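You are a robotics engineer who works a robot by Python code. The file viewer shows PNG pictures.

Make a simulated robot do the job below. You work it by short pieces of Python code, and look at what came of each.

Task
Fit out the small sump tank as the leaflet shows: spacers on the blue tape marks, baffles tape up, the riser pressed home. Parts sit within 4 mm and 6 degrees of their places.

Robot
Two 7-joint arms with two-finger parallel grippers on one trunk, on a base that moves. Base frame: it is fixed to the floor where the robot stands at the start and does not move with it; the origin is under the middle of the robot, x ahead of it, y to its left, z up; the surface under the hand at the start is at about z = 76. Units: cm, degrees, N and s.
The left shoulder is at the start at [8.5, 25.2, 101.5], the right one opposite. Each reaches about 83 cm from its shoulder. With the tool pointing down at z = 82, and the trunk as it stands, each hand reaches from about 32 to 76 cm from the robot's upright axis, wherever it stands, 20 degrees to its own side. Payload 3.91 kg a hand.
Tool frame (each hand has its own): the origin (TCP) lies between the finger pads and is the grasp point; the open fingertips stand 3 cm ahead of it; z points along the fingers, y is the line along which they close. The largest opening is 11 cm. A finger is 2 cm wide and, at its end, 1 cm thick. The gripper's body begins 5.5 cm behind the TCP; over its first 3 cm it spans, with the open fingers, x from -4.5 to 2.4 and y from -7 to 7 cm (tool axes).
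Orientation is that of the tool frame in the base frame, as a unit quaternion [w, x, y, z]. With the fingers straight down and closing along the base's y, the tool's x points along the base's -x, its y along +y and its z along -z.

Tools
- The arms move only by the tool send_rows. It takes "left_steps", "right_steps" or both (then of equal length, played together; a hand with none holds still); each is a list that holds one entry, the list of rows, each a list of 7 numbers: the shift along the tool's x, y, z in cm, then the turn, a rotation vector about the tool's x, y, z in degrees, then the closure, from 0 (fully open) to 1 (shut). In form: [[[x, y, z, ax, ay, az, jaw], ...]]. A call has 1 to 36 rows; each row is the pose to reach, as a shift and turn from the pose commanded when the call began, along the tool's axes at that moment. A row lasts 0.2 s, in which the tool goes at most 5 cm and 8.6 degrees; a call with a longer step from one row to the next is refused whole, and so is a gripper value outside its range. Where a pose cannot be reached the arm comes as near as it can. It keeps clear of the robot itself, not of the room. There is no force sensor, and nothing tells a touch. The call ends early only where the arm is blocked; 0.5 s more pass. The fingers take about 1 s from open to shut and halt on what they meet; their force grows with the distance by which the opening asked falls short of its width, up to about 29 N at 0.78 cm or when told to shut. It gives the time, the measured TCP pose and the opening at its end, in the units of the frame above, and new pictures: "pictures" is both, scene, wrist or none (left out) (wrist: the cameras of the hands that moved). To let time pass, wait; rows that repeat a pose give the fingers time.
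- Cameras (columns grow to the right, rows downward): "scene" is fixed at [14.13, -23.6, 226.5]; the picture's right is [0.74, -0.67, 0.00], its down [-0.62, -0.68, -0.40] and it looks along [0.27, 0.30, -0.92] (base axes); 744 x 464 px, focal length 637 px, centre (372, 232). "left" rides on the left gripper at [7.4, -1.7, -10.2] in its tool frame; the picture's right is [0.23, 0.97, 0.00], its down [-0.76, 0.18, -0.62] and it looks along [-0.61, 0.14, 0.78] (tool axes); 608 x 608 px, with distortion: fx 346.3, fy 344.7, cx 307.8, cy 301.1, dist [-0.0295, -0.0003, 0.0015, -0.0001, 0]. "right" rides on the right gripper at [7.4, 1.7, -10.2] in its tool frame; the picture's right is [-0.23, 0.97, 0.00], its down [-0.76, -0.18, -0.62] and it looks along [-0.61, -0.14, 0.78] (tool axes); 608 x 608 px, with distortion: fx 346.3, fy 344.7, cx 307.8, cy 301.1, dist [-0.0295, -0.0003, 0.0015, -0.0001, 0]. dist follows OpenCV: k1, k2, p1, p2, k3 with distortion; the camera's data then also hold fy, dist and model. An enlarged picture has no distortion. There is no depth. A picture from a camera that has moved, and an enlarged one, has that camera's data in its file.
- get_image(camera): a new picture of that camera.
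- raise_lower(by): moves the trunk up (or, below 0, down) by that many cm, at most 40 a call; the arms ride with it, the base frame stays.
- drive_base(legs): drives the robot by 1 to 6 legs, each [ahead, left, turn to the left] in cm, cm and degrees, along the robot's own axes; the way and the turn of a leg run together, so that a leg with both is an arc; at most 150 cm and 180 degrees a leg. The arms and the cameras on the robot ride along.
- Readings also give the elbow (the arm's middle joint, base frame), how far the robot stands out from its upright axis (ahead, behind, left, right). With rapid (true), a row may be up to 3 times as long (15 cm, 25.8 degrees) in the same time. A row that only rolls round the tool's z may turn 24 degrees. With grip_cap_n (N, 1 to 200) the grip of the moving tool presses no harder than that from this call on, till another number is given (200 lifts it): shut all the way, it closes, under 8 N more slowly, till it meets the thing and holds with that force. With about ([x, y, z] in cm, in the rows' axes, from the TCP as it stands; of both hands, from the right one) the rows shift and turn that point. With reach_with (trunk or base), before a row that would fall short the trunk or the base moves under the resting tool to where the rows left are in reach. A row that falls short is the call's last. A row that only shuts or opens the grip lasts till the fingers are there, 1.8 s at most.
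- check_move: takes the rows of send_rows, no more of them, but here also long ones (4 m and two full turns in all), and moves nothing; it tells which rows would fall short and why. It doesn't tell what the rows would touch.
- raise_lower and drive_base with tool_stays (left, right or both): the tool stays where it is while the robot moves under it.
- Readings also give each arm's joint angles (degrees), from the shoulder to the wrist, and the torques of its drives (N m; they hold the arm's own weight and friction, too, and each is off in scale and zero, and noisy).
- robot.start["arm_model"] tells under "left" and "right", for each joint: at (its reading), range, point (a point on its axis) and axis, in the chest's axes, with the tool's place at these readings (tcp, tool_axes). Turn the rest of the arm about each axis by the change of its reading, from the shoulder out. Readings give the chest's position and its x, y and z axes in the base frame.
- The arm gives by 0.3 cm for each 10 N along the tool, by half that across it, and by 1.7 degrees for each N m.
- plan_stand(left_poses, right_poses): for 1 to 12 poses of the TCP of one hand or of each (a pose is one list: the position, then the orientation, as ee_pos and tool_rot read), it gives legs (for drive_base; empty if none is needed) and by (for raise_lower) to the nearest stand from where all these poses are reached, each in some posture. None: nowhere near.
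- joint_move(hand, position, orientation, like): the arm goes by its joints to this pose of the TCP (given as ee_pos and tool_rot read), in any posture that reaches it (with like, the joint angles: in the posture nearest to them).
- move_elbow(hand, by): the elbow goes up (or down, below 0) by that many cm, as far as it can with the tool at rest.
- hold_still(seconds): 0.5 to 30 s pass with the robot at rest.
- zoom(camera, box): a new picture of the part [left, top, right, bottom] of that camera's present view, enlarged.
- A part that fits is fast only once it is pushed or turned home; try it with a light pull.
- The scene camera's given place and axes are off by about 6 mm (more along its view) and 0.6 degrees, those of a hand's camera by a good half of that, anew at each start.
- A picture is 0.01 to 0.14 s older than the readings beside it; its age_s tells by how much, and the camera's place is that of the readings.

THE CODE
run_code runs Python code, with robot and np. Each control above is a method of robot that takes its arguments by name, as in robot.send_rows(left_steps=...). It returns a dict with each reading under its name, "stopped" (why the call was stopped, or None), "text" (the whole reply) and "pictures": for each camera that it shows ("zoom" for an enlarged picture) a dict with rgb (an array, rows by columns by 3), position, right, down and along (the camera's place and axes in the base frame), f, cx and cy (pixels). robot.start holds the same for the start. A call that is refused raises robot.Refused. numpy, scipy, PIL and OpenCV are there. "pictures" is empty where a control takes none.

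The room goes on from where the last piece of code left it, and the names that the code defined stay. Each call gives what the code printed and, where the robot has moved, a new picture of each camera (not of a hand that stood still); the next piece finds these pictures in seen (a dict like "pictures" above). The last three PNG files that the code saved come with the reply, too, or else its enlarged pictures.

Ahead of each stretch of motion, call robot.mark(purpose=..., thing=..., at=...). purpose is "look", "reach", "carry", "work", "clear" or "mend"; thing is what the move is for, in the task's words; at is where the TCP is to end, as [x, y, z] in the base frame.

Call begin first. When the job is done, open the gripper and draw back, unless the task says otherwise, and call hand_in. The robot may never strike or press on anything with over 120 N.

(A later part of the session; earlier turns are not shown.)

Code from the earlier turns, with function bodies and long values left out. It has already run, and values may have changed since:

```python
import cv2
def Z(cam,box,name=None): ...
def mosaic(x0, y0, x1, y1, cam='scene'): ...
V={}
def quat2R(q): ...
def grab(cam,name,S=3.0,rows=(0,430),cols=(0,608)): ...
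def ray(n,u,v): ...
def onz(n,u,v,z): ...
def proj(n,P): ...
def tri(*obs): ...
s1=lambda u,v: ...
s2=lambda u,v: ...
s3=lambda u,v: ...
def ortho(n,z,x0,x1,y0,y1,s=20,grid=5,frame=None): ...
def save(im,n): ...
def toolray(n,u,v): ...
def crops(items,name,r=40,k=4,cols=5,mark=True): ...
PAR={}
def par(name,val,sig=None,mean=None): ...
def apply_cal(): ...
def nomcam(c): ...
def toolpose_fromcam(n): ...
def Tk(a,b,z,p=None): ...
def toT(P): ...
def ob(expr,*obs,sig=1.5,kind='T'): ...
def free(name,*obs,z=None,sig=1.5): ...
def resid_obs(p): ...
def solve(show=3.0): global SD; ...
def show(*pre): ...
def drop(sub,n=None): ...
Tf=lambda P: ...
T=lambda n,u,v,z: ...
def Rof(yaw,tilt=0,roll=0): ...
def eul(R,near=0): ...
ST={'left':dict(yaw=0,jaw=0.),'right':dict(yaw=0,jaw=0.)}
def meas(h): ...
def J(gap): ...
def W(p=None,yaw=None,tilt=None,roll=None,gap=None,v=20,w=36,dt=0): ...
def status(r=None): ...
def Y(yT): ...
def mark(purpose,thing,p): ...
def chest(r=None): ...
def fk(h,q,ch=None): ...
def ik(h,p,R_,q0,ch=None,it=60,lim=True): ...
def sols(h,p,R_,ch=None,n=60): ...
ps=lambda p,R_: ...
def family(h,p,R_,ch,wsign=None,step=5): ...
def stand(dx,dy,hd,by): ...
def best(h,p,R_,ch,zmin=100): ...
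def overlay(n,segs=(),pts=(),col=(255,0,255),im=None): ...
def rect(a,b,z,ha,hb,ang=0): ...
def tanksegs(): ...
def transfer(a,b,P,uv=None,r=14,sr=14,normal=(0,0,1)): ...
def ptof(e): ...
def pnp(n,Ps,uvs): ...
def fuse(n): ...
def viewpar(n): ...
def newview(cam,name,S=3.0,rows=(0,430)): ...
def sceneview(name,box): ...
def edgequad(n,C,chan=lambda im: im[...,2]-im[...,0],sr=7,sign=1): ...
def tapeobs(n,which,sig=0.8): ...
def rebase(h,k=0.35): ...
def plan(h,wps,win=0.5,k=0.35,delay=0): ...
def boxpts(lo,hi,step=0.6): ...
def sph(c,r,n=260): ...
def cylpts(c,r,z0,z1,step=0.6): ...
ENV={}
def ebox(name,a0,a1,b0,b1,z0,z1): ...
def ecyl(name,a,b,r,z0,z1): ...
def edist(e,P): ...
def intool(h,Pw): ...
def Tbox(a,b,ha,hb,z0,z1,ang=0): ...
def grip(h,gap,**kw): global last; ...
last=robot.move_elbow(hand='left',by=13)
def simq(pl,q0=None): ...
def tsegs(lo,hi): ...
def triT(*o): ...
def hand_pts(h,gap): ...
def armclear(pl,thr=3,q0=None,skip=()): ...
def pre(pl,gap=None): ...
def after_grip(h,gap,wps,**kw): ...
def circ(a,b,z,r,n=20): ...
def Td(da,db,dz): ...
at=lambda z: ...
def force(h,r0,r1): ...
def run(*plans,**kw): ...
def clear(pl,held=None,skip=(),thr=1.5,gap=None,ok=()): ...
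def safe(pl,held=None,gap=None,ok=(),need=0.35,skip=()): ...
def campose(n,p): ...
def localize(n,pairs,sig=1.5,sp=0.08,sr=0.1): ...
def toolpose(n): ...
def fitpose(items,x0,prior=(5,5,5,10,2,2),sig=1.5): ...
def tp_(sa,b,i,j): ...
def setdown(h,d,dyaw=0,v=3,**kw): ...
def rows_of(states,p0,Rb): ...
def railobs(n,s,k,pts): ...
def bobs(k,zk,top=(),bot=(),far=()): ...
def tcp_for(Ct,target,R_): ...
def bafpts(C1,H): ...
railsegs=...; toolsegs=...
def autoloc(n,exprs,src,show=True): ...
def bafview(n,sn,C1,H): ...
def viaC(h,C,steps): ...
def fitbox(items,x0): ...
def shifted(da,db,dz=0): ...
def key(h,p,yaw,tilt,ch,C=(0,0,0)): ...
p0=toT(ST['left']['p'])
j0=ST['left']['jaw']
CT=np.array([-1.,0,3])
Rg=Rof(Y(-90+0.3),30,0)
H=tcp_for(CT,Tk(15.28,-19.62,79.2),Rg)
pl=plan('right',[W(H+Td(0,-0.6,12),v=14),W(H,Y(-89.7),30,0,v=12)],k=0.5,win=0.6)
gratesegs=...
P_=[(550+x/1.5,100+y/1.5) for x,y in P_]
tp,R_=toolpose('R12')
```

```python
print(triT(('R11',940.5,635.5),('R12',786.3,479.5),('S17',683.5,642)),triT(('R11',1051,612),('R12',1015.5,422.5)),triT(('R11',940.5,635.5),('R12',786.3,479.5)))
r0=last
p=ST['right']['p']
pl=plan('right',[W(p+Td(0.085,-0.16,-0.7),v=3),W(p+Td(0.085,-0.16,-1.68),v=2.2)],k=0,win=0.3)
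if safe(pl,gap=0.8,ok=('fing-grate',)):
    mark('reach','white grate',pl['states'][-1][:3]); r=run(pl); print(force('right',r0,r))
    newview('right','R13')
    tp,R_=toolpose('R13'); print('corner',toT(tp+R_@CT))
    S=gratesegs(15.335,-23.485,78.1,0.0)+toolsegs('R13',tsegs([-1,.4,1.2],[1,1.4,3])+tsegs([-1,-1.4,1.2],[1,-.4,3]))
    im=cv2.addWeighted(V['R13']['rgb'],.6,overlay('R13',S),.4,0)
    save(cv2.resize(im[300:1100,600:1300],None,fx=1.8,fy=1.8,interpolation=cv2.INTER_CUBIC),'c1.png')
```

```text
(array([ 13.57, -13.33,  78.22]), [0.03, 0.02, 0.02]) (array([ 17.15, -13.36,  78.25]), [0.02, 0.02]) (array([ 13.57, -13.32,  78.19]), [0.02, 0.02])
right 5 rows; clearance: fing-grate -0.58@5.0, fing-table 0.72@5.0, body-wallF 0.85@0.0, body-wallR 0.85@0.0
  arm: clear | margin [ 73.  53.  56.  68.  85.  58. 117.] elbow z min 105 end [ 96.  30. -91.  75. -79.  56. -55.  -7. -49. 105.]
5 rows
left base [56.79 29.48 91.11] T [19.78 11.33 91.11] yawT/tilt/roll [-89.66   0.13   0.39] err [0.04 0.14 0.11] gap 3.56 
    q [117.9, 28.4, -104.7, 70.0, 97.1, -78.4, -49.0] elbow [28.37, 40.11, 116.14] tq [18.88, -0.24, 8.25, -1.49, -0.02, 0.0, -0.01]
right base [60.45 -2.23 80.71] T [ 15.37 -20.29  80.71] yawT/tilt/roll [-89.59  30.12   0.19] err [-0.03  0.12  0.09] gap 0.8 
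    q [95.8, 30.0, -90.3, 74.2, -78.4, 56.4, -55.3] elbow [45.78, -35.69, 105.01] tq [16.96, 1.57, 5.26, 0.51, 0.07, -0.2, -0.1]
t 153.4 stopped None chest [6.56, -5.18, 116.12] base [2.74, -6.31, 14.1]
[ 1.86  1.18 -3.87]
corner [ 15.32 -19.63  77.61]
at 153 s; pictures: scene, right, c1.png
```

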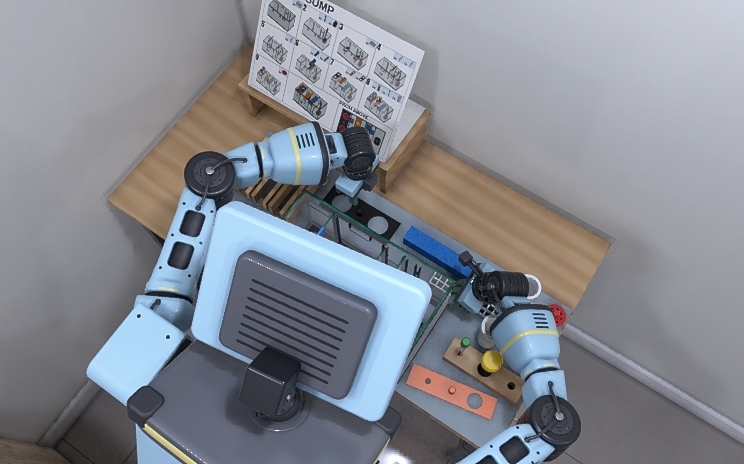

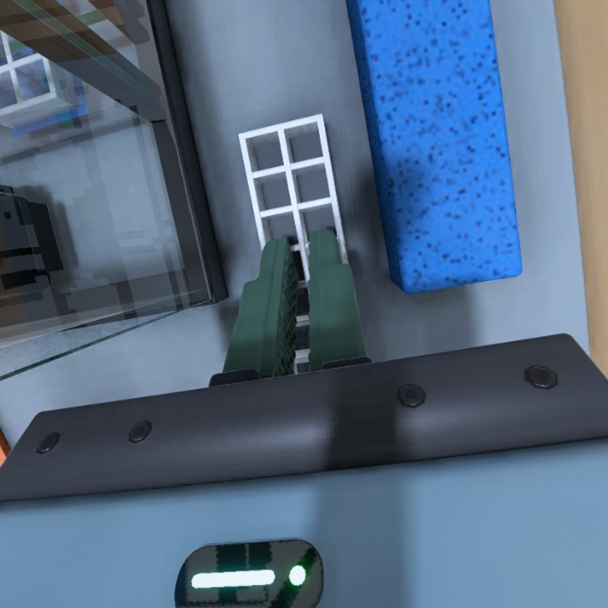

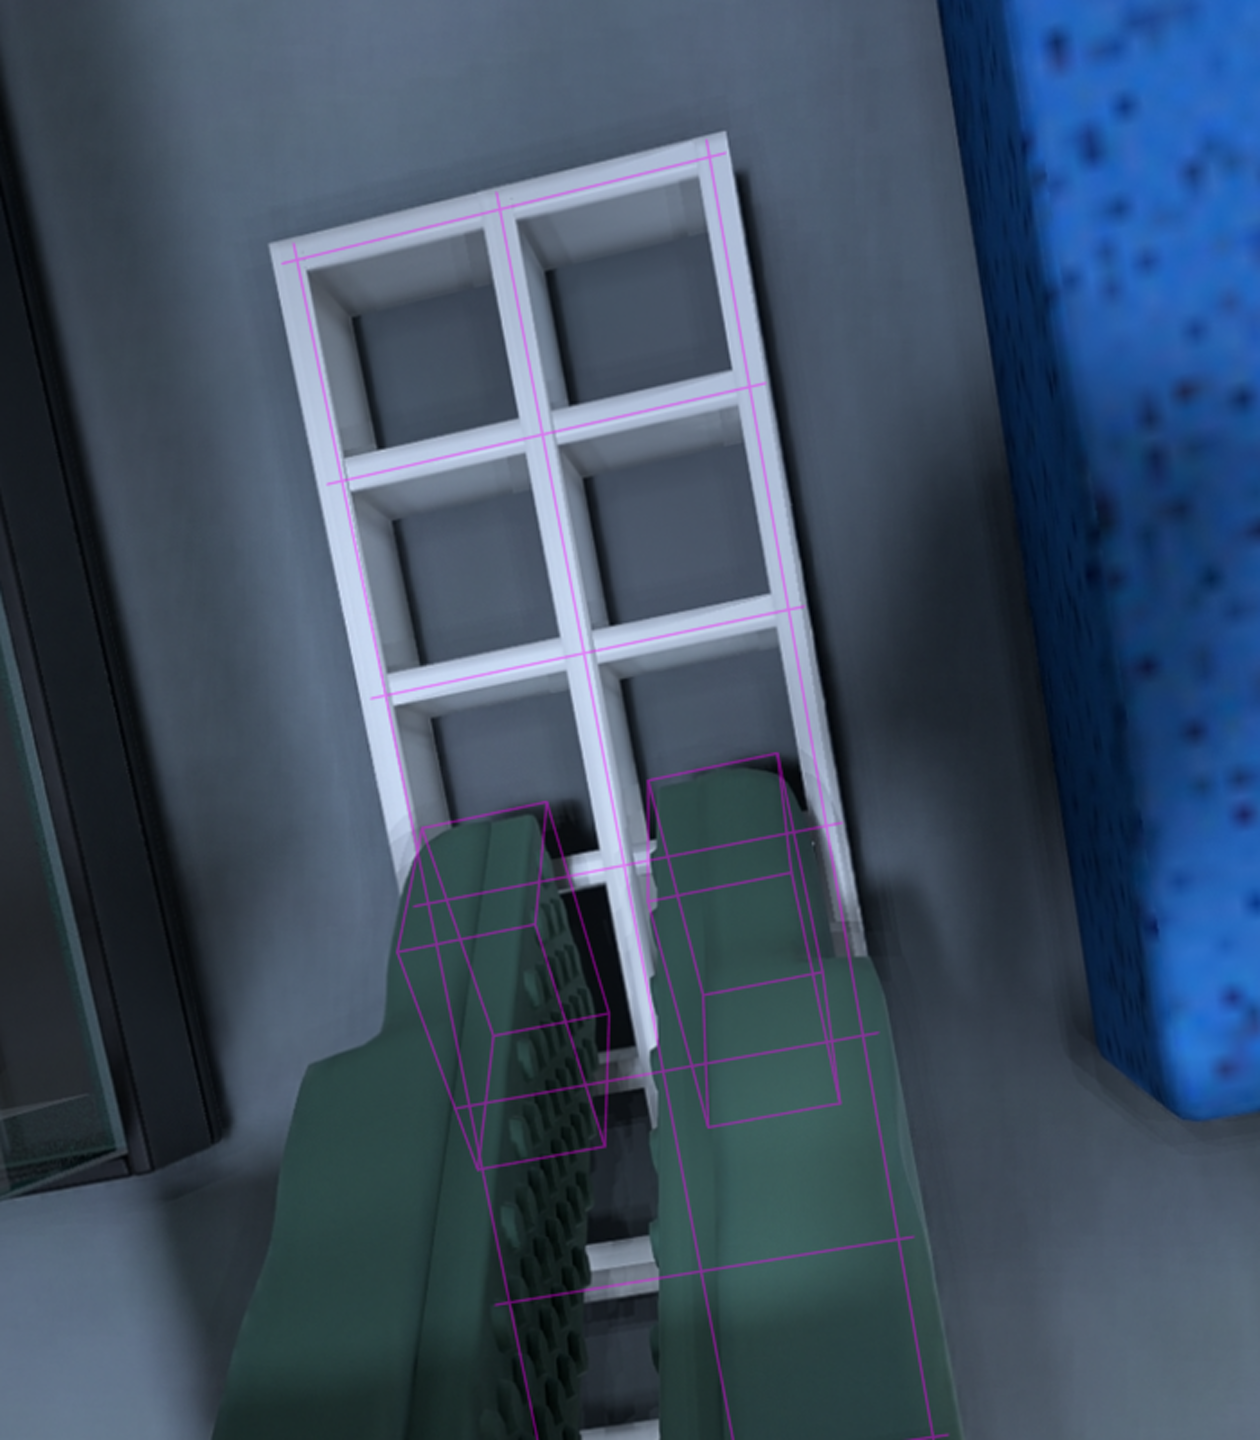

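```python
g=grip('right',0)
newview('right','R14'); status()
S=gratesegs(15.335,-23.485,78.1,0.0)
im=cv2.addWeighted(V['R14']['rgb'],.6,overlay('R14',S),.4,0)
save(cv2.resize(im[300:1100,600:1300],None,fx=1.4,fy=1.4,interpolation=cv2.INTER_CUBIC),'c1.png')
```

```text
right gap 0.12 stopped None
left base [56.79 29.47 91.11] T [19.77 11.32 91.11] yawT/tilt/roll [-89.66   0.13   0.39] err [0.04 0.13 0.11] gap 3.56 
    q [117.8, 28.4, -104.7, 69.9, 97.1, -78.4, -49.0] elbow [28.37, 40.11, 116.14] tq [18.99, -0.2, 8.25, -1.26, -0.04, 0.01, 0.0]
right base [60.49 -2.26 80.68] T [ 15.4  -20.32  80.68] yawT/tilt/roll [-89.59  30.27   0.17] err [0.01 0.09 0.06] gap 0.12 
    q [95.7, 30.0, -90.2, 74.0, -78.3, 56.4, -55.4] elbow [45.78, -35.69, 105.01] tq [17.45, 3.0, 5.16, 0.75, -0.1, -0.16, 0.0]
t 154.0 stopped None chest [6.55, -5.18, 116.12] base [2.74, -6.31, 14.1]
at 154 s; pictures: scene, right, c1.png
```

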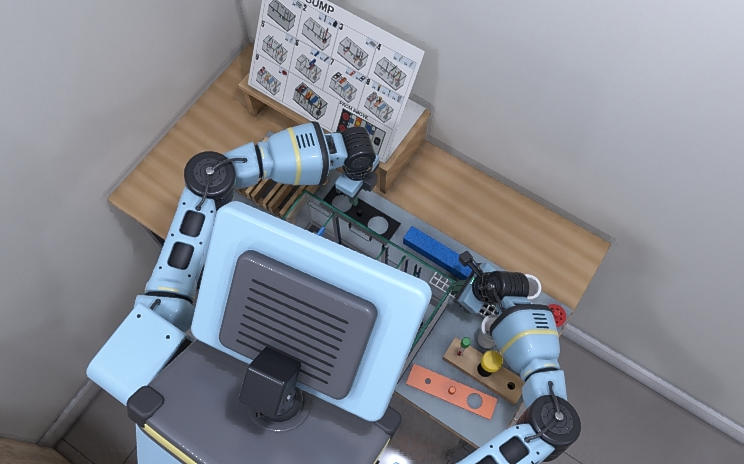

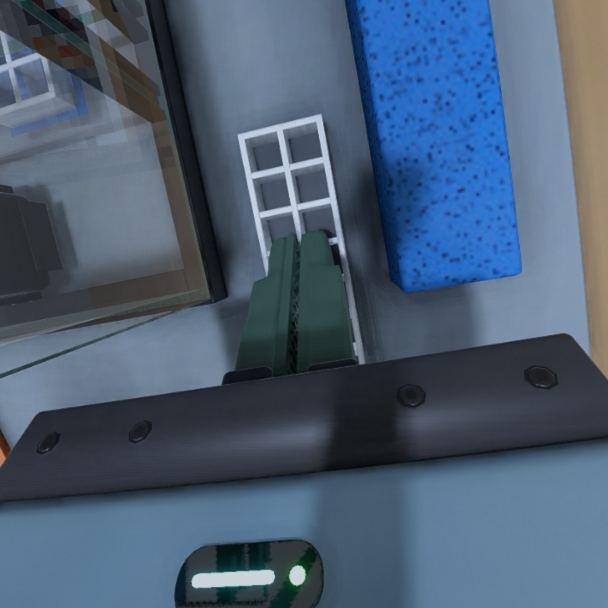

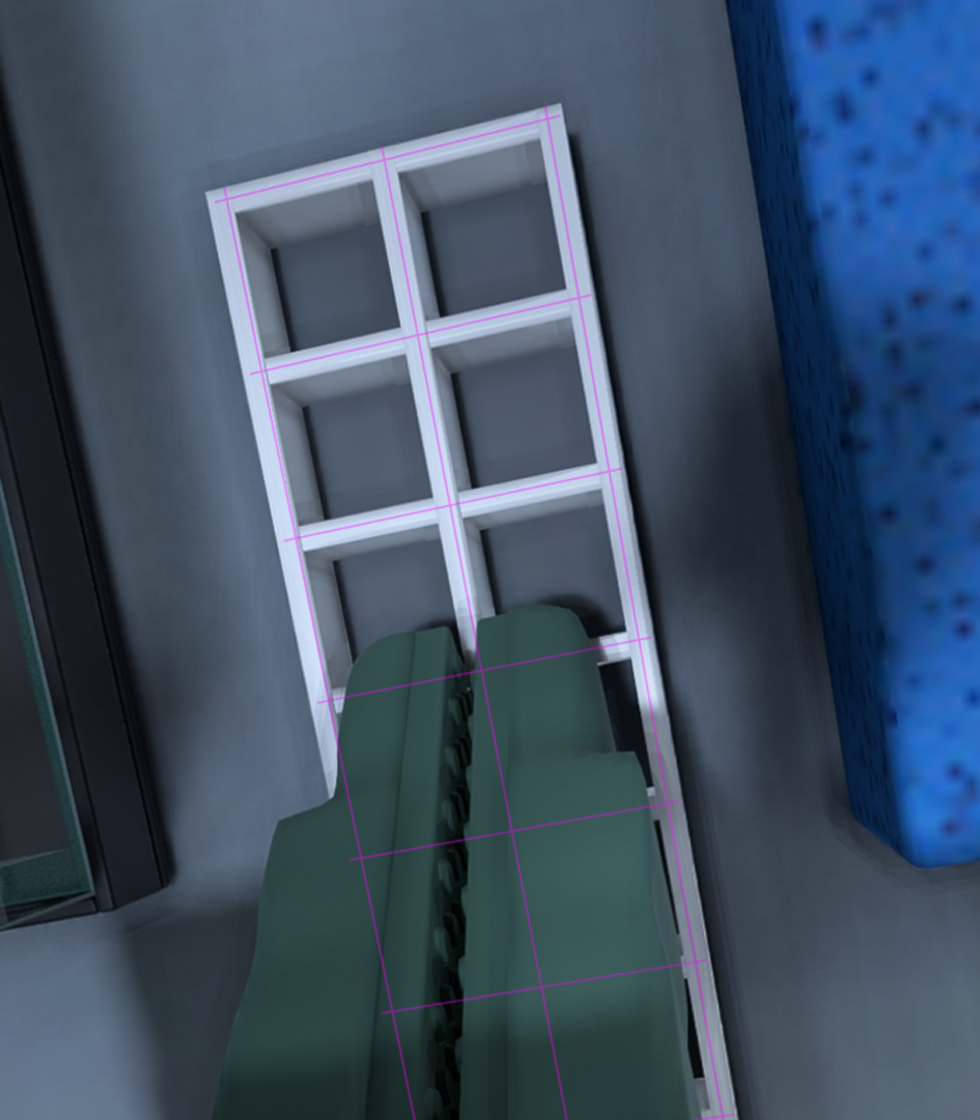

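```python
tpG,RG=toolpose('R14')
# grate in the tool frame: top-centre and axes (long axis u = toward the +b end, at the camera's side)
Gc=RG.T@(Tk(15.35,-23.5,78.2)-tpG); Gu=RG.T@Td(0,1,0); Gv=RG.T@Td(1,0,0); Gw=RG.T@np.array([0,0,1.]); print(Gc,Gu,Gv,Gw)
gp=boxpts([-10.17,-1.8,-1.2],[10.17,1.8,0],0.5); heldG=Gc+gp[:,:1]*Gu+gp[:,1:2]*Gv+gp[:,2:]*Gw
ENV.pop('grate',None)
p=ST['right']['p']
pl=plan('right',[W(p+Td(0,0,3.0),v=4)],k=0,win=0.5)
if safe(pl,heldG,gap=0.2,ok=('held-table',)):
    mark('carry','white grate',Tk(3.5,-5.175,92.8)); r=run(pl)
    newview('right','R15')
    a=V['R14']['rgb'][300:1100,600:1300]; b=V['R15']['rgb'][300:1100,600:1300]
    save(np.hstack([a,b]),'c1.png')
```

```text
[-4.01 -0.03  0.53] [0.86 0.01 0.5 ] [-0.01  1.   -0.01] [ 0.5  -0.   -0.86]
right 6 rows; clearance: held-table 0.11@0.0, fing-table 0.72@0.0, body-wallF 1.01@6.0, body-wallR 1.01@6.0, held-sock1 1.48@6.0
  arm: clear | margin [ 71.  53.  57.  66.  85.  57. 117.] elbow z min 105 end [ 99.  32. -90.  78. -78.  58. -52.  -7. -50. 107.]
6 rows
left base [56.81 29.47 91.11] T [19.79 11.31 91.11] yawT/tilt/roll [-89.66   0.13   0.39] err [0.06 0.13 0.11] gap 3.56 
    q [117.9, 28.4, -104.7, 70.0, 97.1, -78.4, -49.0] elbow [28.37, 40.11, 116.14] tq [18.87, 0.0, 8.27, -1.27, -0.03, -0.01, -0.01]
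right base [60.5  -2.37 83.58] T [ 15.38 -20.43  83.58] yawT/tilt/roll [-89.59  30.12   0.19] err [ 0.02 -0.02 -0.04] gap 0.12 
    q [98.3, 31.5, -89.5, 77.2, -78.2, 58.5, -52.9] elbow [45.81, -36.14, 106.74] tq [18.82, 2.24, 6.67, 1.32, 0.23, -0.24, 0.0]
t 155.5 stopped None chest [6.58, -5.19, 116.12] base [2.74, -6.32, 14.1]
at 155 s; pictures: scene, right, c1.png
```

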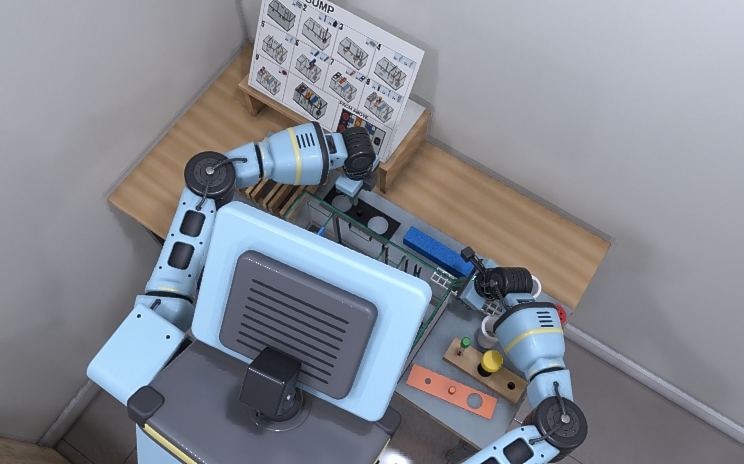

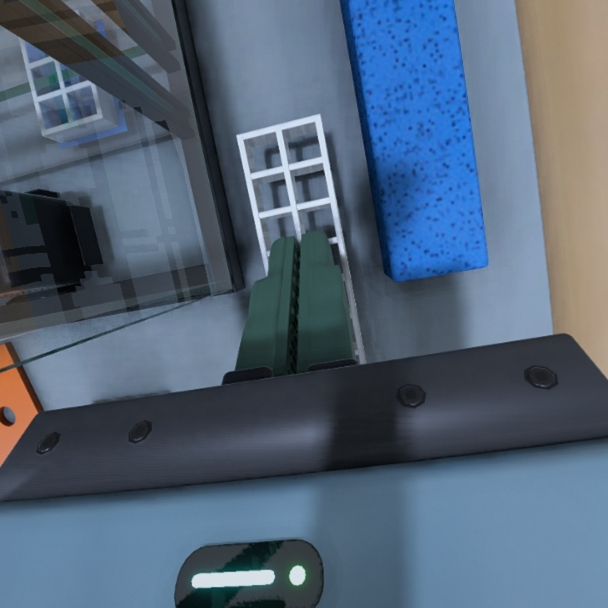

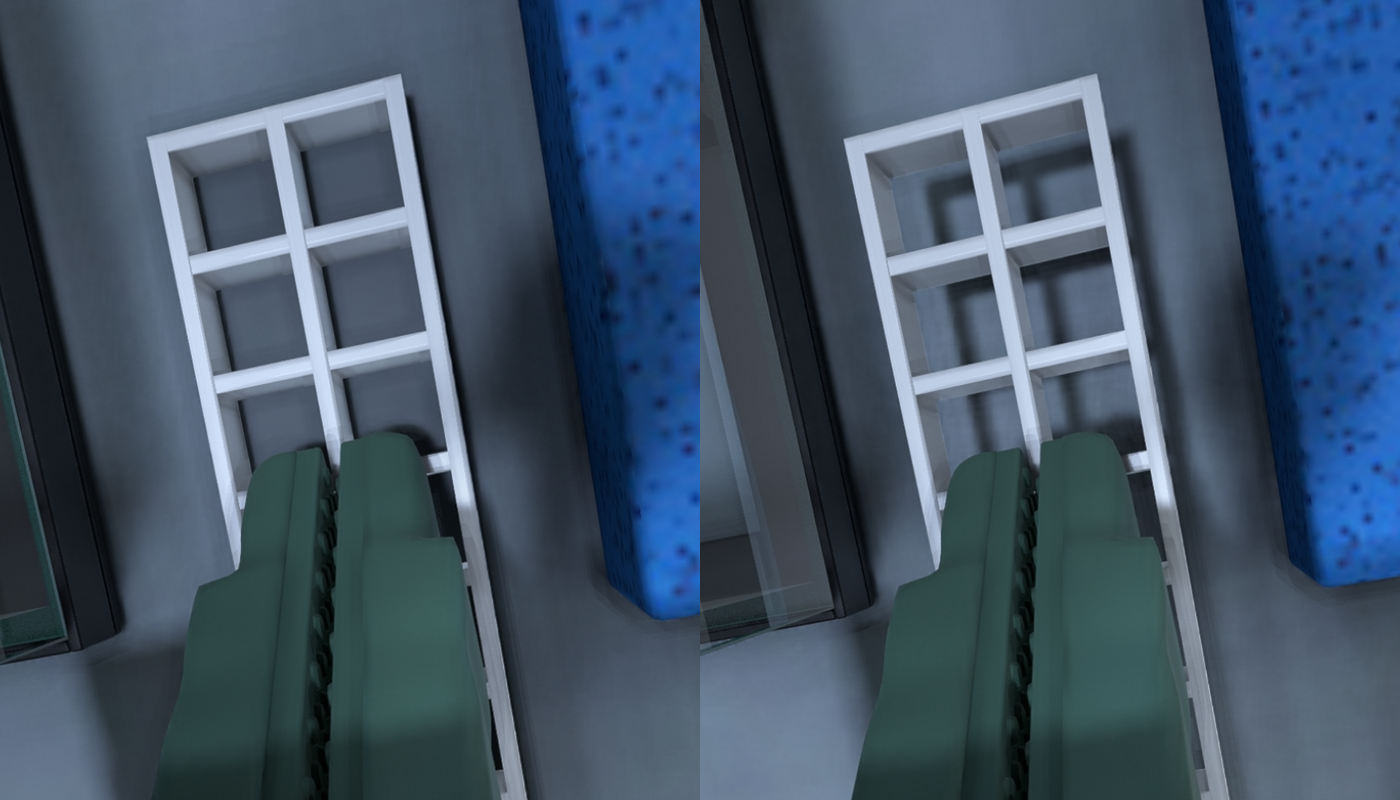

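```python
def gpose(n):
    tp,R_=toolpose(n); return [toT(tp+R_@(Gc+s*10.17*Gu)) for s in (1,-1)]
for yaw in (0,-180):
    Rg=Rof(Y(yaw),30,0); H=tcp_for(Gc,Tk(0,-5.175,97.75),Rg); print(yaw,toT(H),[toT(H+Rg@(Gc+s*10.17*Gu)) for s in (1,-1)])
    p=ST['right']['p']; pt=toT(p)
    pl=plan('right',[W(Tk(pt[0],pt[1],101.5),v=14),W(Tk(pt[0]-2,pt[1]+2,104.5),Y(-90+(yaw+90)*0.12),v=14),W(H+[0,0,3.5],Y(yaw),30,0,v=14,w=34),W(H,v=7)],k=0,win=0.7)
    safe(pl,heldG,gap=0.2)
```

```text
0 [ -3.21  -5.14 100.21] [array([-10.17,  -5.09,  97.71]), array([10.17, -5.26, 97.79])]
right 26 rows; clearance: held-wallN 0.81@26.0, held-wallF 0.89@26.0, body-wallF 1.01@4.0, body-wallR 1.01@4.0, held-sock1 1.48@4.0
  arm: clear | margin [54. 27. 57. 59. 86. 13. 75.] elbow z min 107 end [112.   5. -84.  84. -64. 100. -97.  -2. -35. 114.]
-180 [  3.21  -5.21 100.21] [array([10.17, -5.26, 97.71]), array([-10.17,  -5.09,  97.79])]
right 26 rows; clearance: held-wallF 0.81@26.0, held-wallN 0.89@26.0, body-wallF 1.01@4.0, body-wallR 1.01@4.0, held-tB2 1.46@26.0, held-sock1 1.48@4.0
  arm: clear | margin [40. 29. 49. 31. 54. 28. 67.] elbow z min 107 end [ 127.    6.  -98.  110. -110.   86.  105.   -3.  -35.  122.]
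at 155 s; pictures: scene
```

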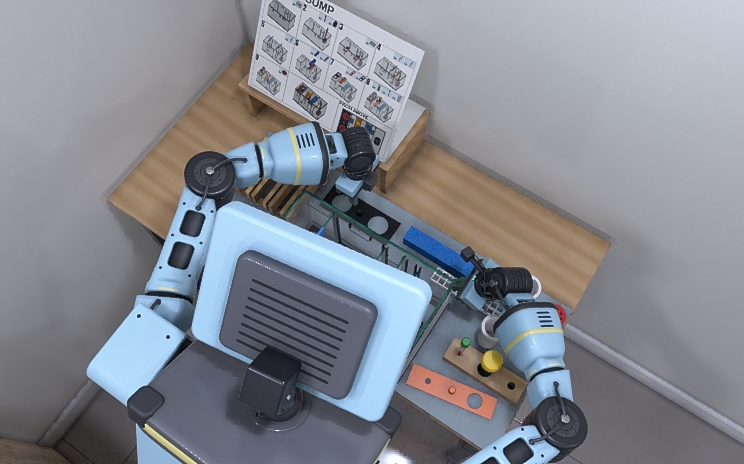

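```python
Gc[1]=0; Gu[1]=0; Gu/=np.linalg.norm(Gu); Gv=np.array([0,1.,0]); Gw=np.cross(Gv,Gu); print(Gw)
heldG=Gc+gp[:,:1]*Gu+gp[:,1:2]*Gv+gp[:,2:]*Gw
yaw=-180; Rg=Rof(Y(yaw),30.1,0); H=tcp_for(Gc,Tk(0,-5.175,97.75),Rg)
pl=plan('right',[W(Tk(pt[0],pt[1],101.5),v=14),W(Tk(pt[0]-2,pt[1]+2,104.5),Y(-90+(yaw+90)*0.12),v=14),W(H+[0,0,3.5],Y(yaw),30.1,0,v=14,w=34),W(H,v=7)],k=0,win=0.7)
if safe(pl,heldG,gap=0.2):
    mark('carry','white grate',H-[0,0,7.5]); r=run(pl)
    newview('right','R16'); sceneview('S18',(355,205,425,275))
    def gsegs(n):
        tp,R_=toolpose(n); P=lambda u,v,w=0: tp+R_@(Gc+u*Gu+v*Gv+w*Gw)
        return [(P(-10.17,v),P(10.17,v)) for v in (-1.8,1.8)]+[(P(u,-1.8),P(u,1.8)) for u in (-10.17,10.17)]
    print(gpose('R16'))
    S=gsegs('R16')+tanksegs()+railsegs()
    save(cv2.addWeighted(V['R16']['rgb'],.5,overlay('R16',S),.5,0)[:1200,400:1500],'c1.png')
    save(cv2.resize(cv2.addWeighted(V['S18']['rgb'],.5,overlay('S18',S),.5,0),None,fx=2.5,fy=2.5,interpolation=cv2.INTER_CUBIC),'c2.png')
```

```text
[ 0.5   0.   -0.86]
right 26 rows; clearance: held-wallF 0.83@26.0, held-wallN 0.88@26.0, body-wallF 1.01@4.0, body-wallR 1.01@4.0
  arm: clear | margin [40. 29. 49. 31. 54. 28. 66.] elbow z min 107 end [ 127.    6.  -98.  110. -110.   87.  106.   -3.  -35.  122.]
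26 rows
left base [56.81 29.46 91.11] T [19.79 11.31 91.11] yawT/tilt/roll [-89.66   0.13   0.39] err [0.06 0.12 0.11] gap 3.56 
    q [117.8, 28.3, -104.7, 69.9, 97.1, -78.4, -49.0] elbow [28.37, 40.11, 116.14] tq [18.99, 0.05, 8.2, -1.06, -0.07, 0.0, 0.0]
right base [ 44.88   9.34 100.24] T [  3.2   -5.18 100.24] yawT/tilt/roll [-180.18   30.06    0.2 ] err [-0.   -0.01  0.02] gap 0.12 
    q [126.8, 5.9, -98.2, 109.6, -110.7, 86.9, 105.5] elbow [46.54, -21.36, 121.71] tq [15.02, 1.83, 6.04, -1.56, -0.37, 0.16, -0.02]
t 161.0 stopped None chest [6.57, -5.19, 116.15] base [2.74, -6.31, 14.1]
6.00015688735488 355.0004445025493 204.98403974375736
[array([10.16, -5.21, 97.73]), array([-10.18,  -5.19,  97.78])]
at 161 s; pictures: scene, right, c1.png, c2.png
```

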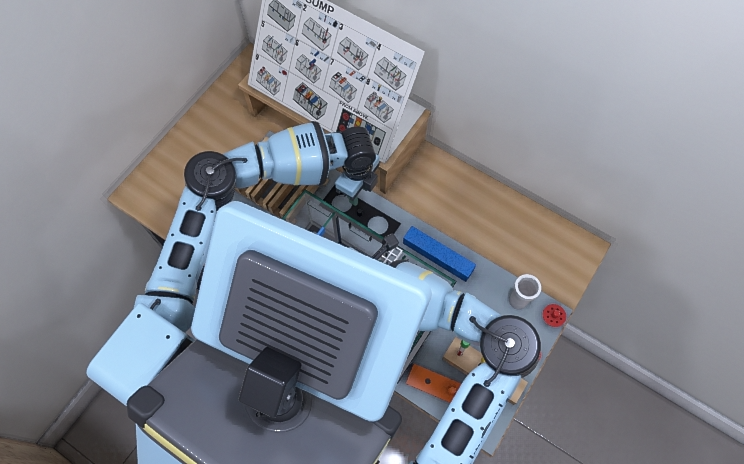

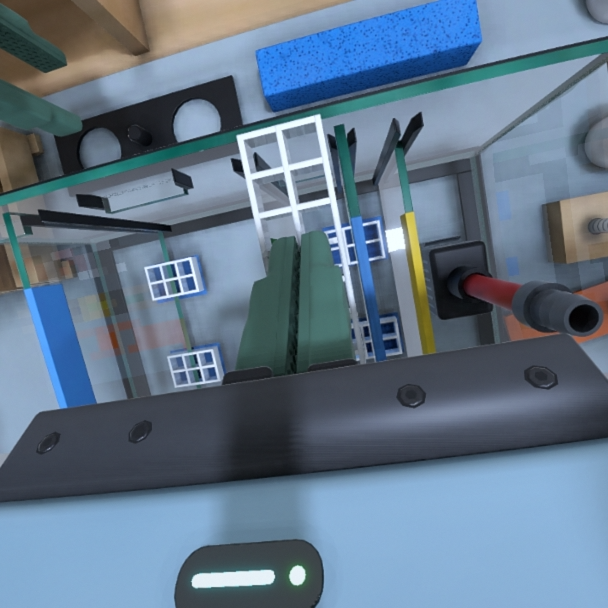

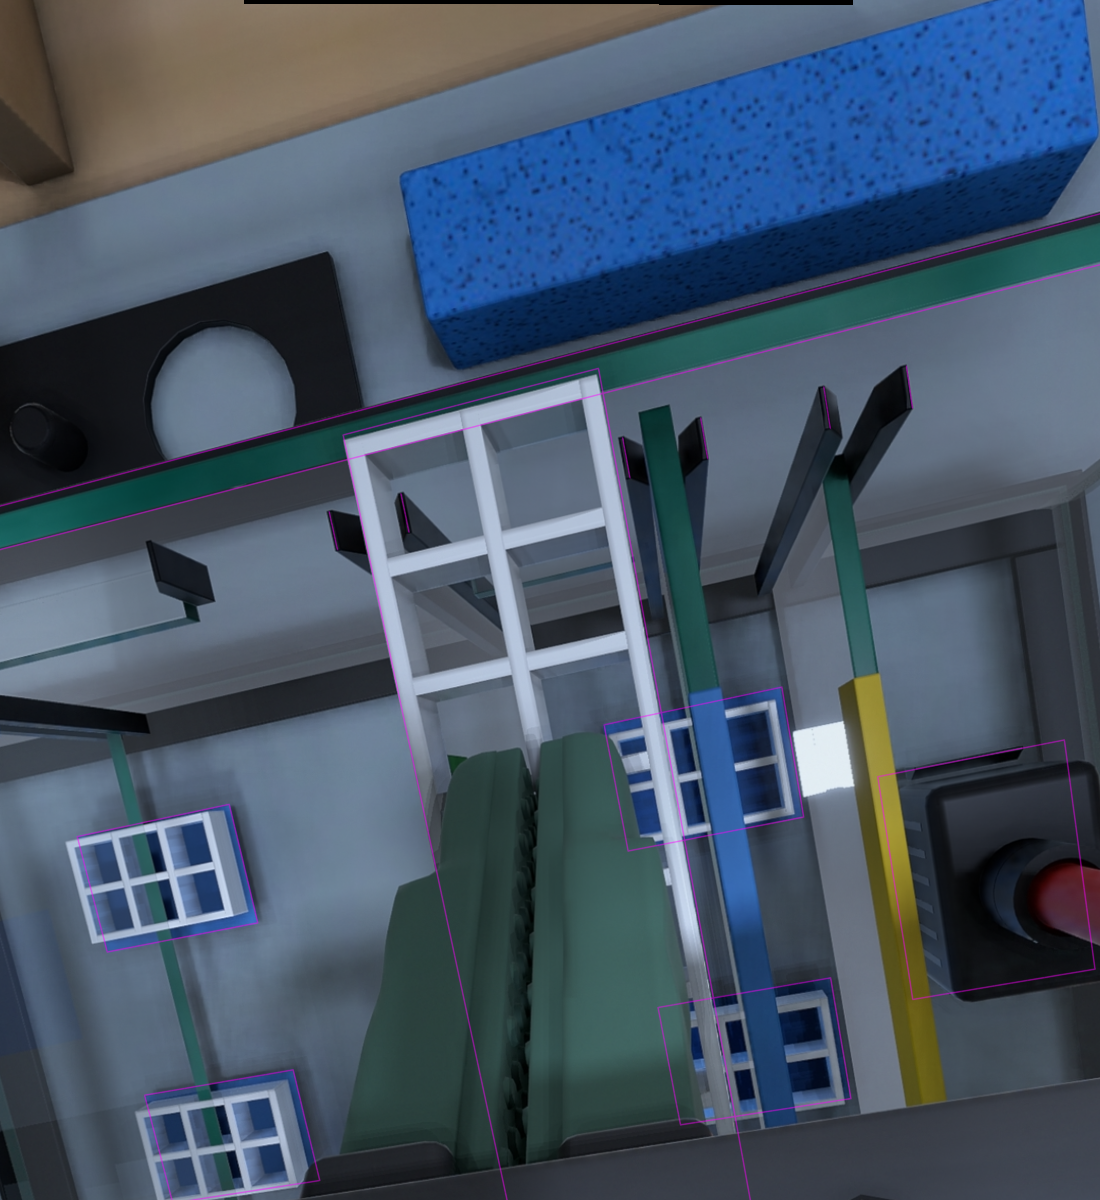

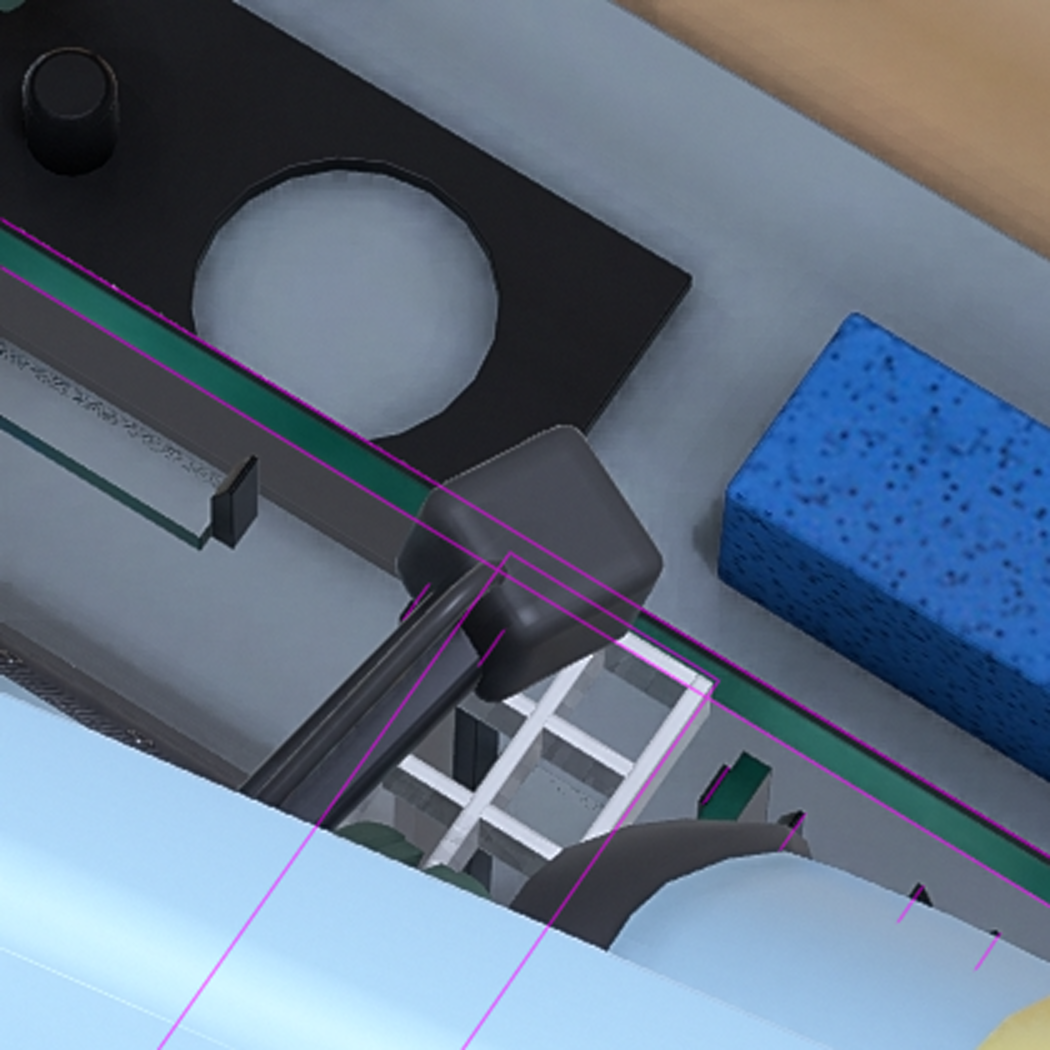

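```python
def ortho(n,z,a0,a1,b0,b1,k=100,grid=None):
    A,B=np.meshgrid(np.arange(a1,a0,-1/k)-0.5/k,np.arange(b1,b0,-1/k)-0.5/k,indexing='ij')
    uv=proj(n,Tf(np.stack([A,B,np.full_like(A,z)],-1))).astype(np.float32)
    im=cv2.remap(V[n]['rgb'],uv[...,0]-0.5,uv[...,1]-0.5,cv2.INTER_CUBIC)
    return im
def lines(im,a1,b1,k,As=(),Bs=(),col=(255,0,255)):
    o=im.copy()
    for a in As: y=int(round((a1-a)*k)); o[max(y,0):y+1,::3]=col
    for b in Bs: x=int(round((b1-b)*k)); o[::3,max(x,0):x+1]=col
    return o
k=100
i1=lines(ortho('R16',97.75,-2.5,11,-7.5,-2.9,k),11,-2.9,k,[10.15],[-5.175+1.78,-5.175-1.78,-5.175])
i2=lines(ortho('R16',95.14,-2.5,11,-8.6,-6.6,k),11,-6.6,k,[10.405],[-7.59,-8.07])
i3=lines(ortho('R16',93.7,-2.5,11,-8.8,-1.5,k),11,-1.5,k,[9.82,10.49],[-1.8,-3.24,-7.11,-8.55])
save(np.hstack([i1,i2,i3]),'c1.png')
```

```text
at 161 s; pictures: c1.png
```

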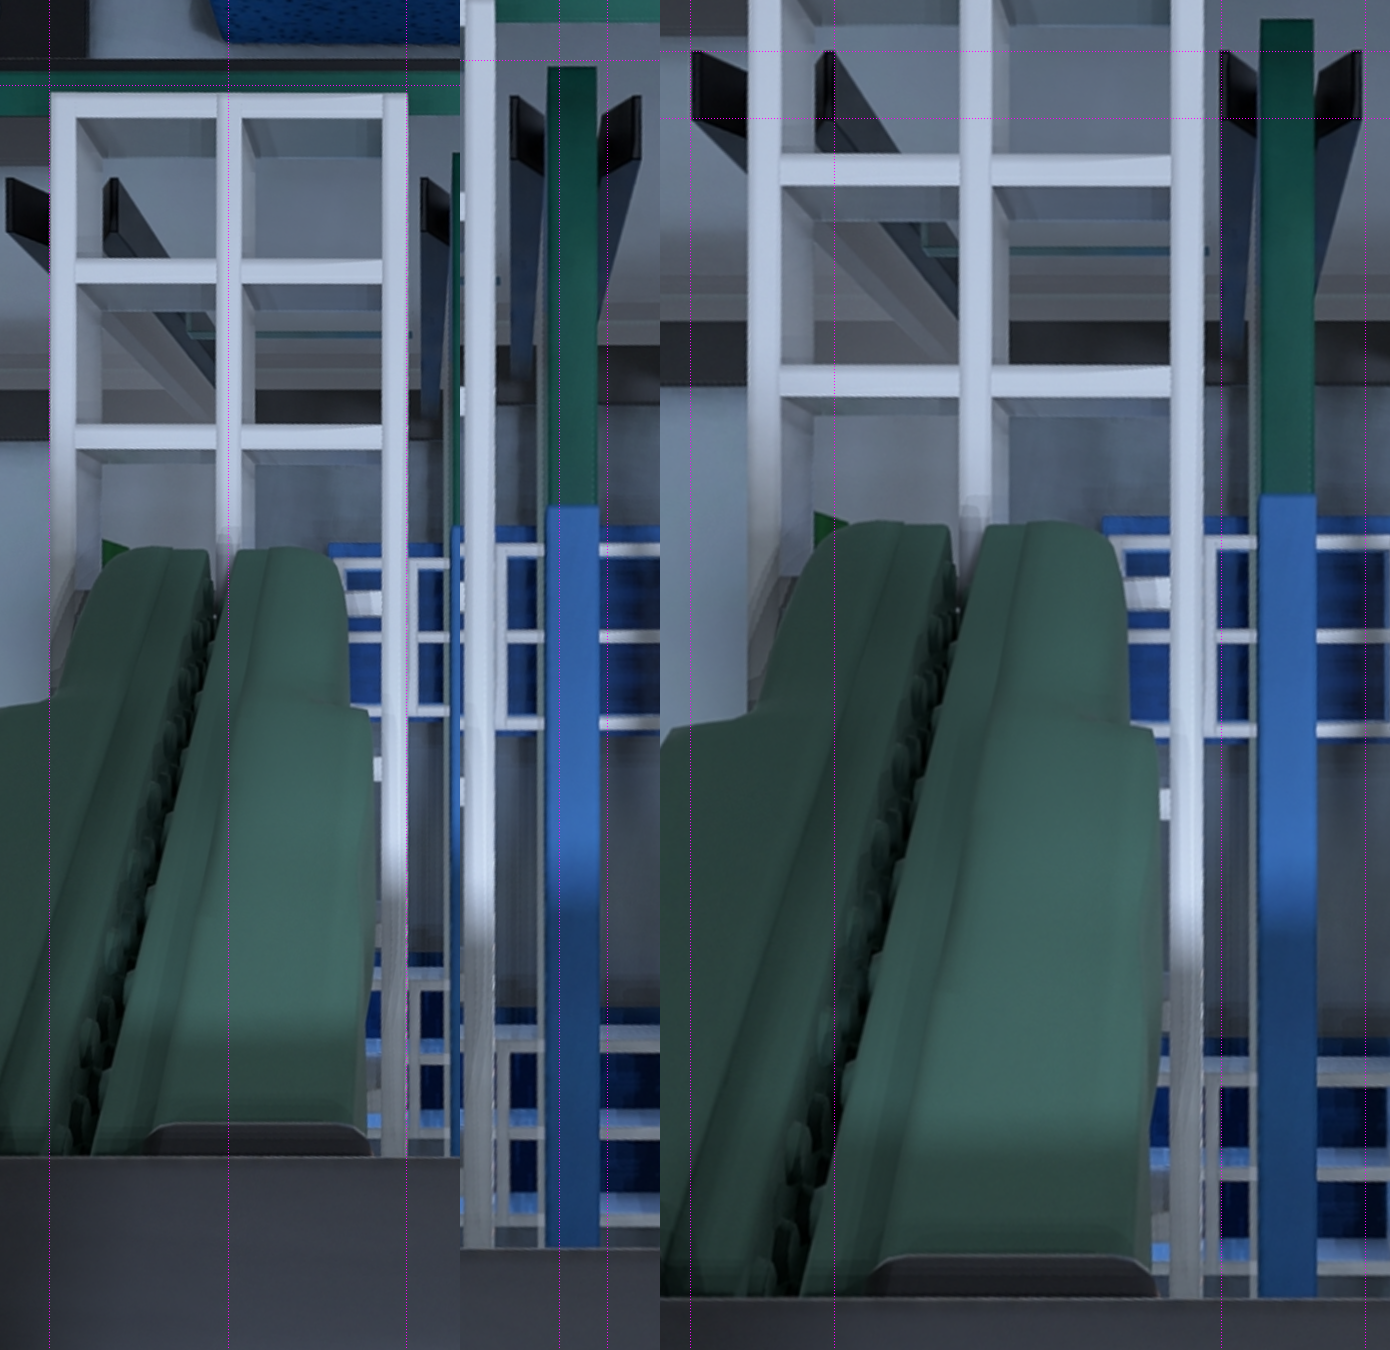

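```python
p=ST['right']['p']; r0=last
pl=plan('right',[W(p+Td(0.05,0.02,-2.45),v=3)],k=0,win=0.4)
if safe(pl,heldG,gap=0.2,ok=('held-',)):
    r=run(pl); newview('right','R17'); print(gpose('R17'))
    zg=95.3
    i1=lines(ortho('R17',zg,-2.5,11,-7.5,-2.9,k),11,-2.9,k,[10.12],[-5.175+1.78,-5.175-1.78,-5.175])
    i2=lines(ortho('R17',95.14,-2.5,11,-8.6,-6.6,k),11,-6.6,k,[10.405],[-7.59,-8.07])
    i3=lines(ortho('R17',93.7,-2.5,11,-8.8,-1.5,k),11,-1.5,k,[9.82,10.49],[-1.8,-3.24,-7.11,-8.55])
    save(np.hstack([i1,i2,i3]),'c1.png')
```

```text
right 6 rows; clearance: held-wallF 0.25@5.0, held-wallN 0.32@2.5, held-railF1r 0.39@6.0, held-railF2l 0.41@6.0, held-railN1r 0.44@6.0, held-railN2l 0.45@6.0, held-tB2 0.62@4.0, held-railF1l 1.22@6.0, held-railN1l 1.23@6.0, held-railF2r 1.25@6.0, held-railN2r 1.27@6.0, held-tG 1.27@6.0, fing-tB2 1.32@6.0
  arm: clear | margin [43. 28. 47. 34. 51. 28. 65.] elbow z min 120 end [ 125.    5. -100.  110. -113.   86.  107.   -3.  -35.  120.]
6 rows
left base [56.81 29.46 91.1 ] T [19.79 11.31 91.1 ] yawT/tilt/roll [-89.66   0.13   0.39] err [0.06 0.12 0.1 ] gap 3.56 
    q [117.8, 28.3, -104.7, 69.9, 97.1, -78.4, -49.0] elbow [28.37, 40.11, 116.14] tq [18.87, -0.2, 8.2, -1.01, -0.05, 0.0, -0.01]
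right base [44.97  9.3  97.87] T [ 3.27 -5.24 97.87] yawT/tilt/roll [-180.18   30.06    0.2 ] err [ 0.04 -0.08  0.1 ] gap 0.12 
    q [124.5, 5.6, -100.4, 109.5, -113.7, 85.7, 106.7] elbow [46.75, -20.98, 120.4] tq [15.22, 1.84, 6.26, -0.99, -0.38, 0.21, -0.05]
t 162.4 stopped None chest [6.57, -5.19, 116.15] base [2.74, -6.31, 14.1]
[array([10.24, -5.26, 95.29]), array([-10.1 ,  -5.24,  95.33])]
at 162 s; pictures: scene, right, c1.png
```

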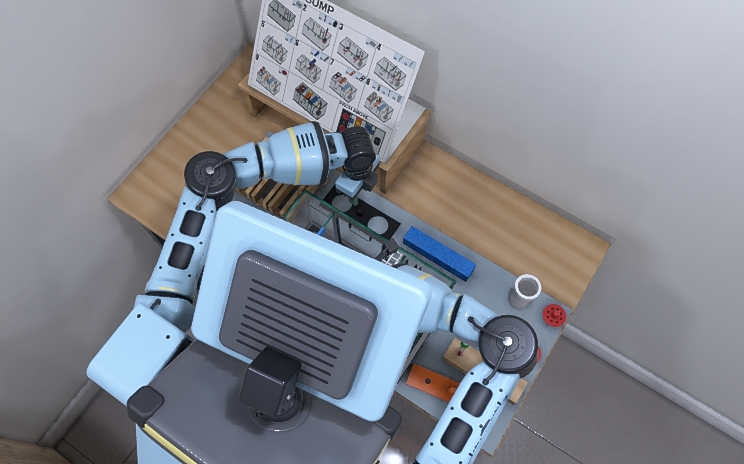

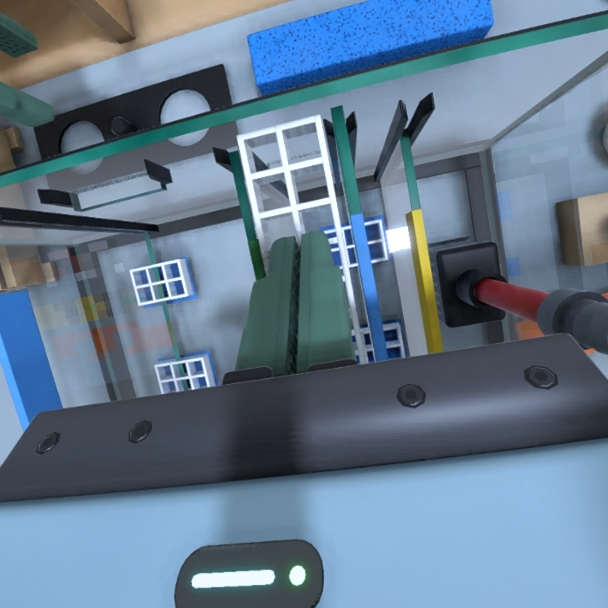

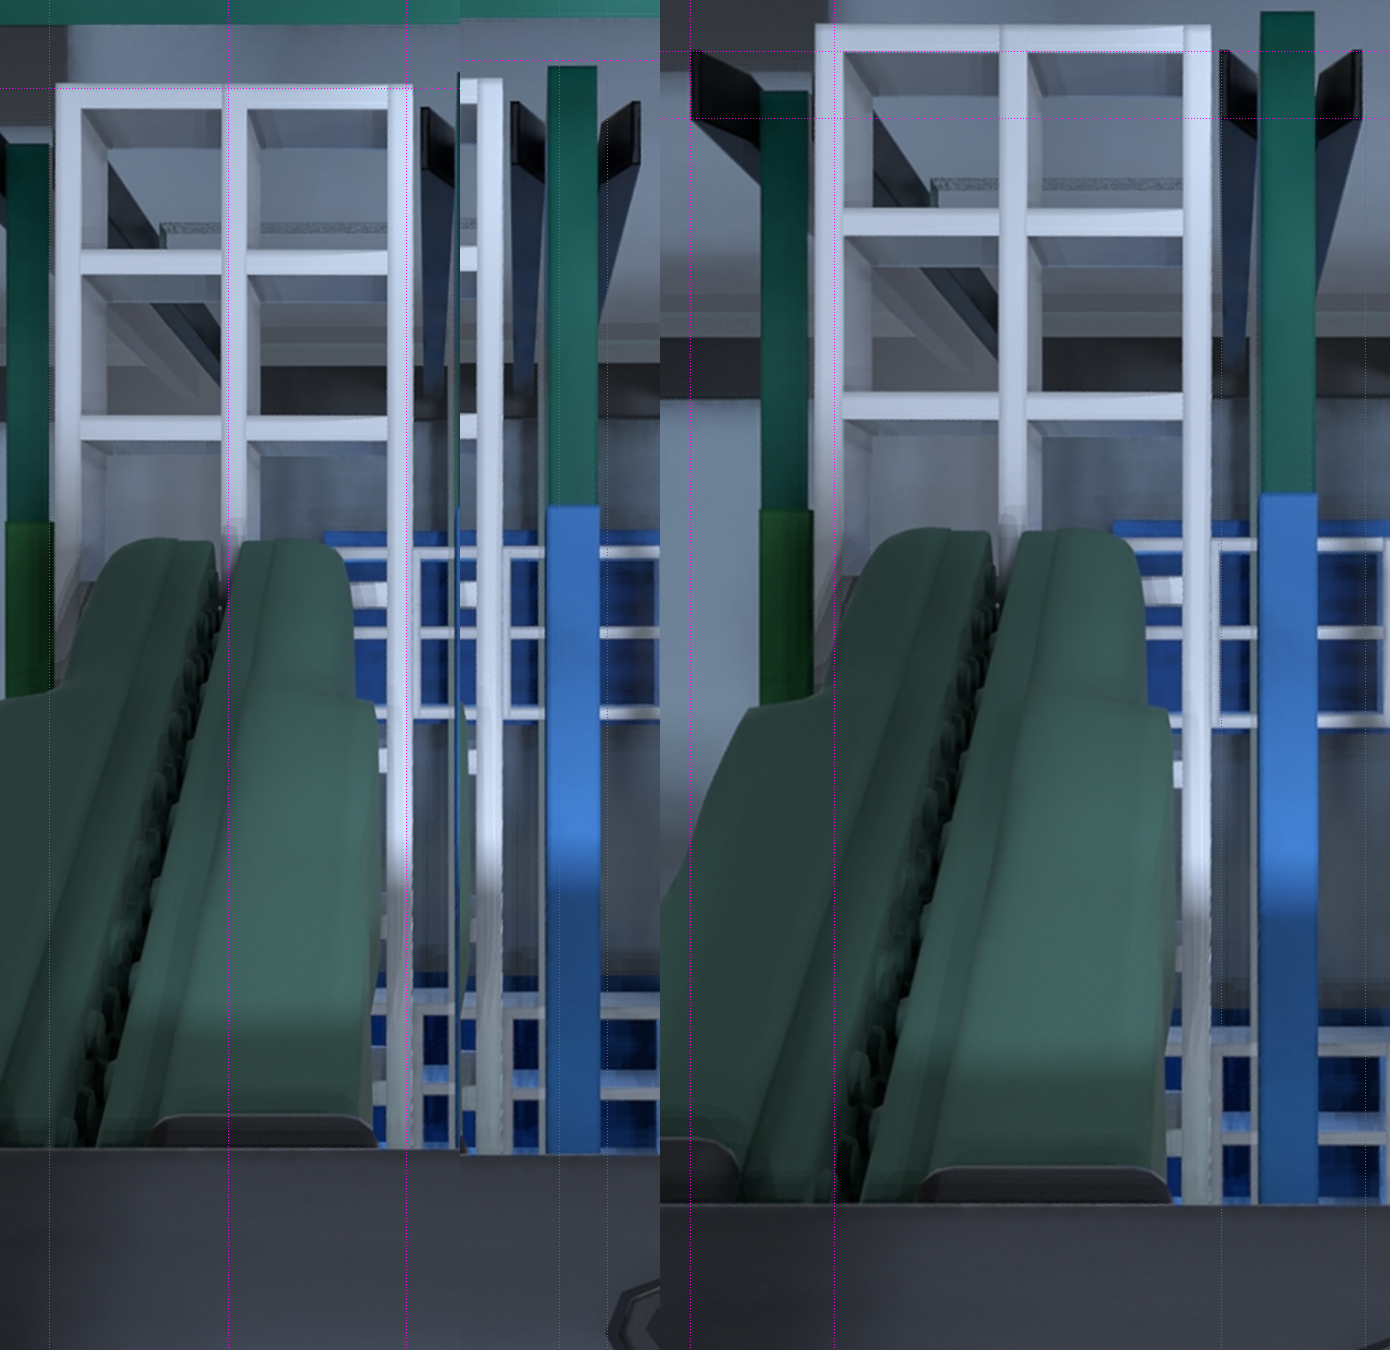

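```python
p=ST['right']['p']; r0=last
pl=plan('right',[W(p+Td(-0.02,0.08,-0.25),v=1),W(p+Td(-0.02,0.08,-1.2),v=2),W(p+Td(-0.02,0.08,-4.3),v=4.5),W(p+Td(-0.02,0.08,-5.03),v=2)],k=0,win=0.3)
if safe(pl,heldG,gap=0.2,ok=('held-',),need=0.3):
    r=run(pl); print(force('right',r0,r)); newview('right','R18'); print(gpose('R18'))
    zg=90.27
    i1=lines(ortho('R18',zg,-2.5,11,-7.5,-2.9,k),11,-2.9,k,[10.12],[-5.175+1.78,-5.175-1.78,-5.175])
    save(np.hstack([i1,V['R18']['rgb'][:1335,500:1400].repeat(1,0)[np.clip(np.arange(1350),0,1334)]]),'c1.png')
```

```text
right 11 rows; clearance: held-railF1r 0.04@11.0, held-railN1r 0.04@11.0, held-ledge3F 0.05@11.0, held-ledge3N 0.09@11.0, held-railF2l 0.23@2.5, held-railN2l 0.23@2.5, held-wallF 0.25@0.0, held-wallN 0.33@11.0, held-tG 0.5@4.5, held-tB2 0.62@0.0, fing-tG 0.7@7.5, fing-tB2 0.9@6.0, body-tB2 0.99@11.0, held-railF1l 1.08@11.0, held-railN1l 1.08@11.0, held-railF2r 1.25@0.0, held-railN2r 1.27@2.5
  arm: clear | margin [45. 27. 42. 35. 45. 29. 63.] elbow z min 117 end [ 120.    4. -105.  108. -119.   83.  109.   -2.  -35.  117.]
11 rows
left base [56.8  29.46 91.13] T [19.78 11.31 91.13] yawT/tilt/roll [-89.66   0.13   0.39] err [0.05 0.12 0.13] gap 3.56 
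    q [117.3, 28.2, -104.8, 69.6, 97.1, -78.1, -49.2] elbow [28.73, 40.09, 116.19] tq [19.01, 0.29, 8.08, -1.41, -0.05, -0.01, 0.01]
right base [45.05  9.5  92.8 ] T [ 3.4  -5.07 92.8 ] yawT/tilt/roll [-180.17   30.17    0.18] err [0.16 0.05 0.06] gap 0.12 
    q [119.6, 4.3, -105.3, 108.1, -119.7, 82.8, 109.1] elbow [46.78, -20.41, 117.66] tq [13.67, 0.74, 5.52, -0.38, -0.22, 0.03, -0.08]
t 164.8 stopped None chest [6.4, -5.22, 116.44] base [2.74, -6.31, 14.1]
[-1.51  1.12 -3.25]
[array([10.3 , -5.07, 90.35]), array([-10.04,  -5.04,  90.37])]
at 165 s; pictures: scene, right, c1.png
```

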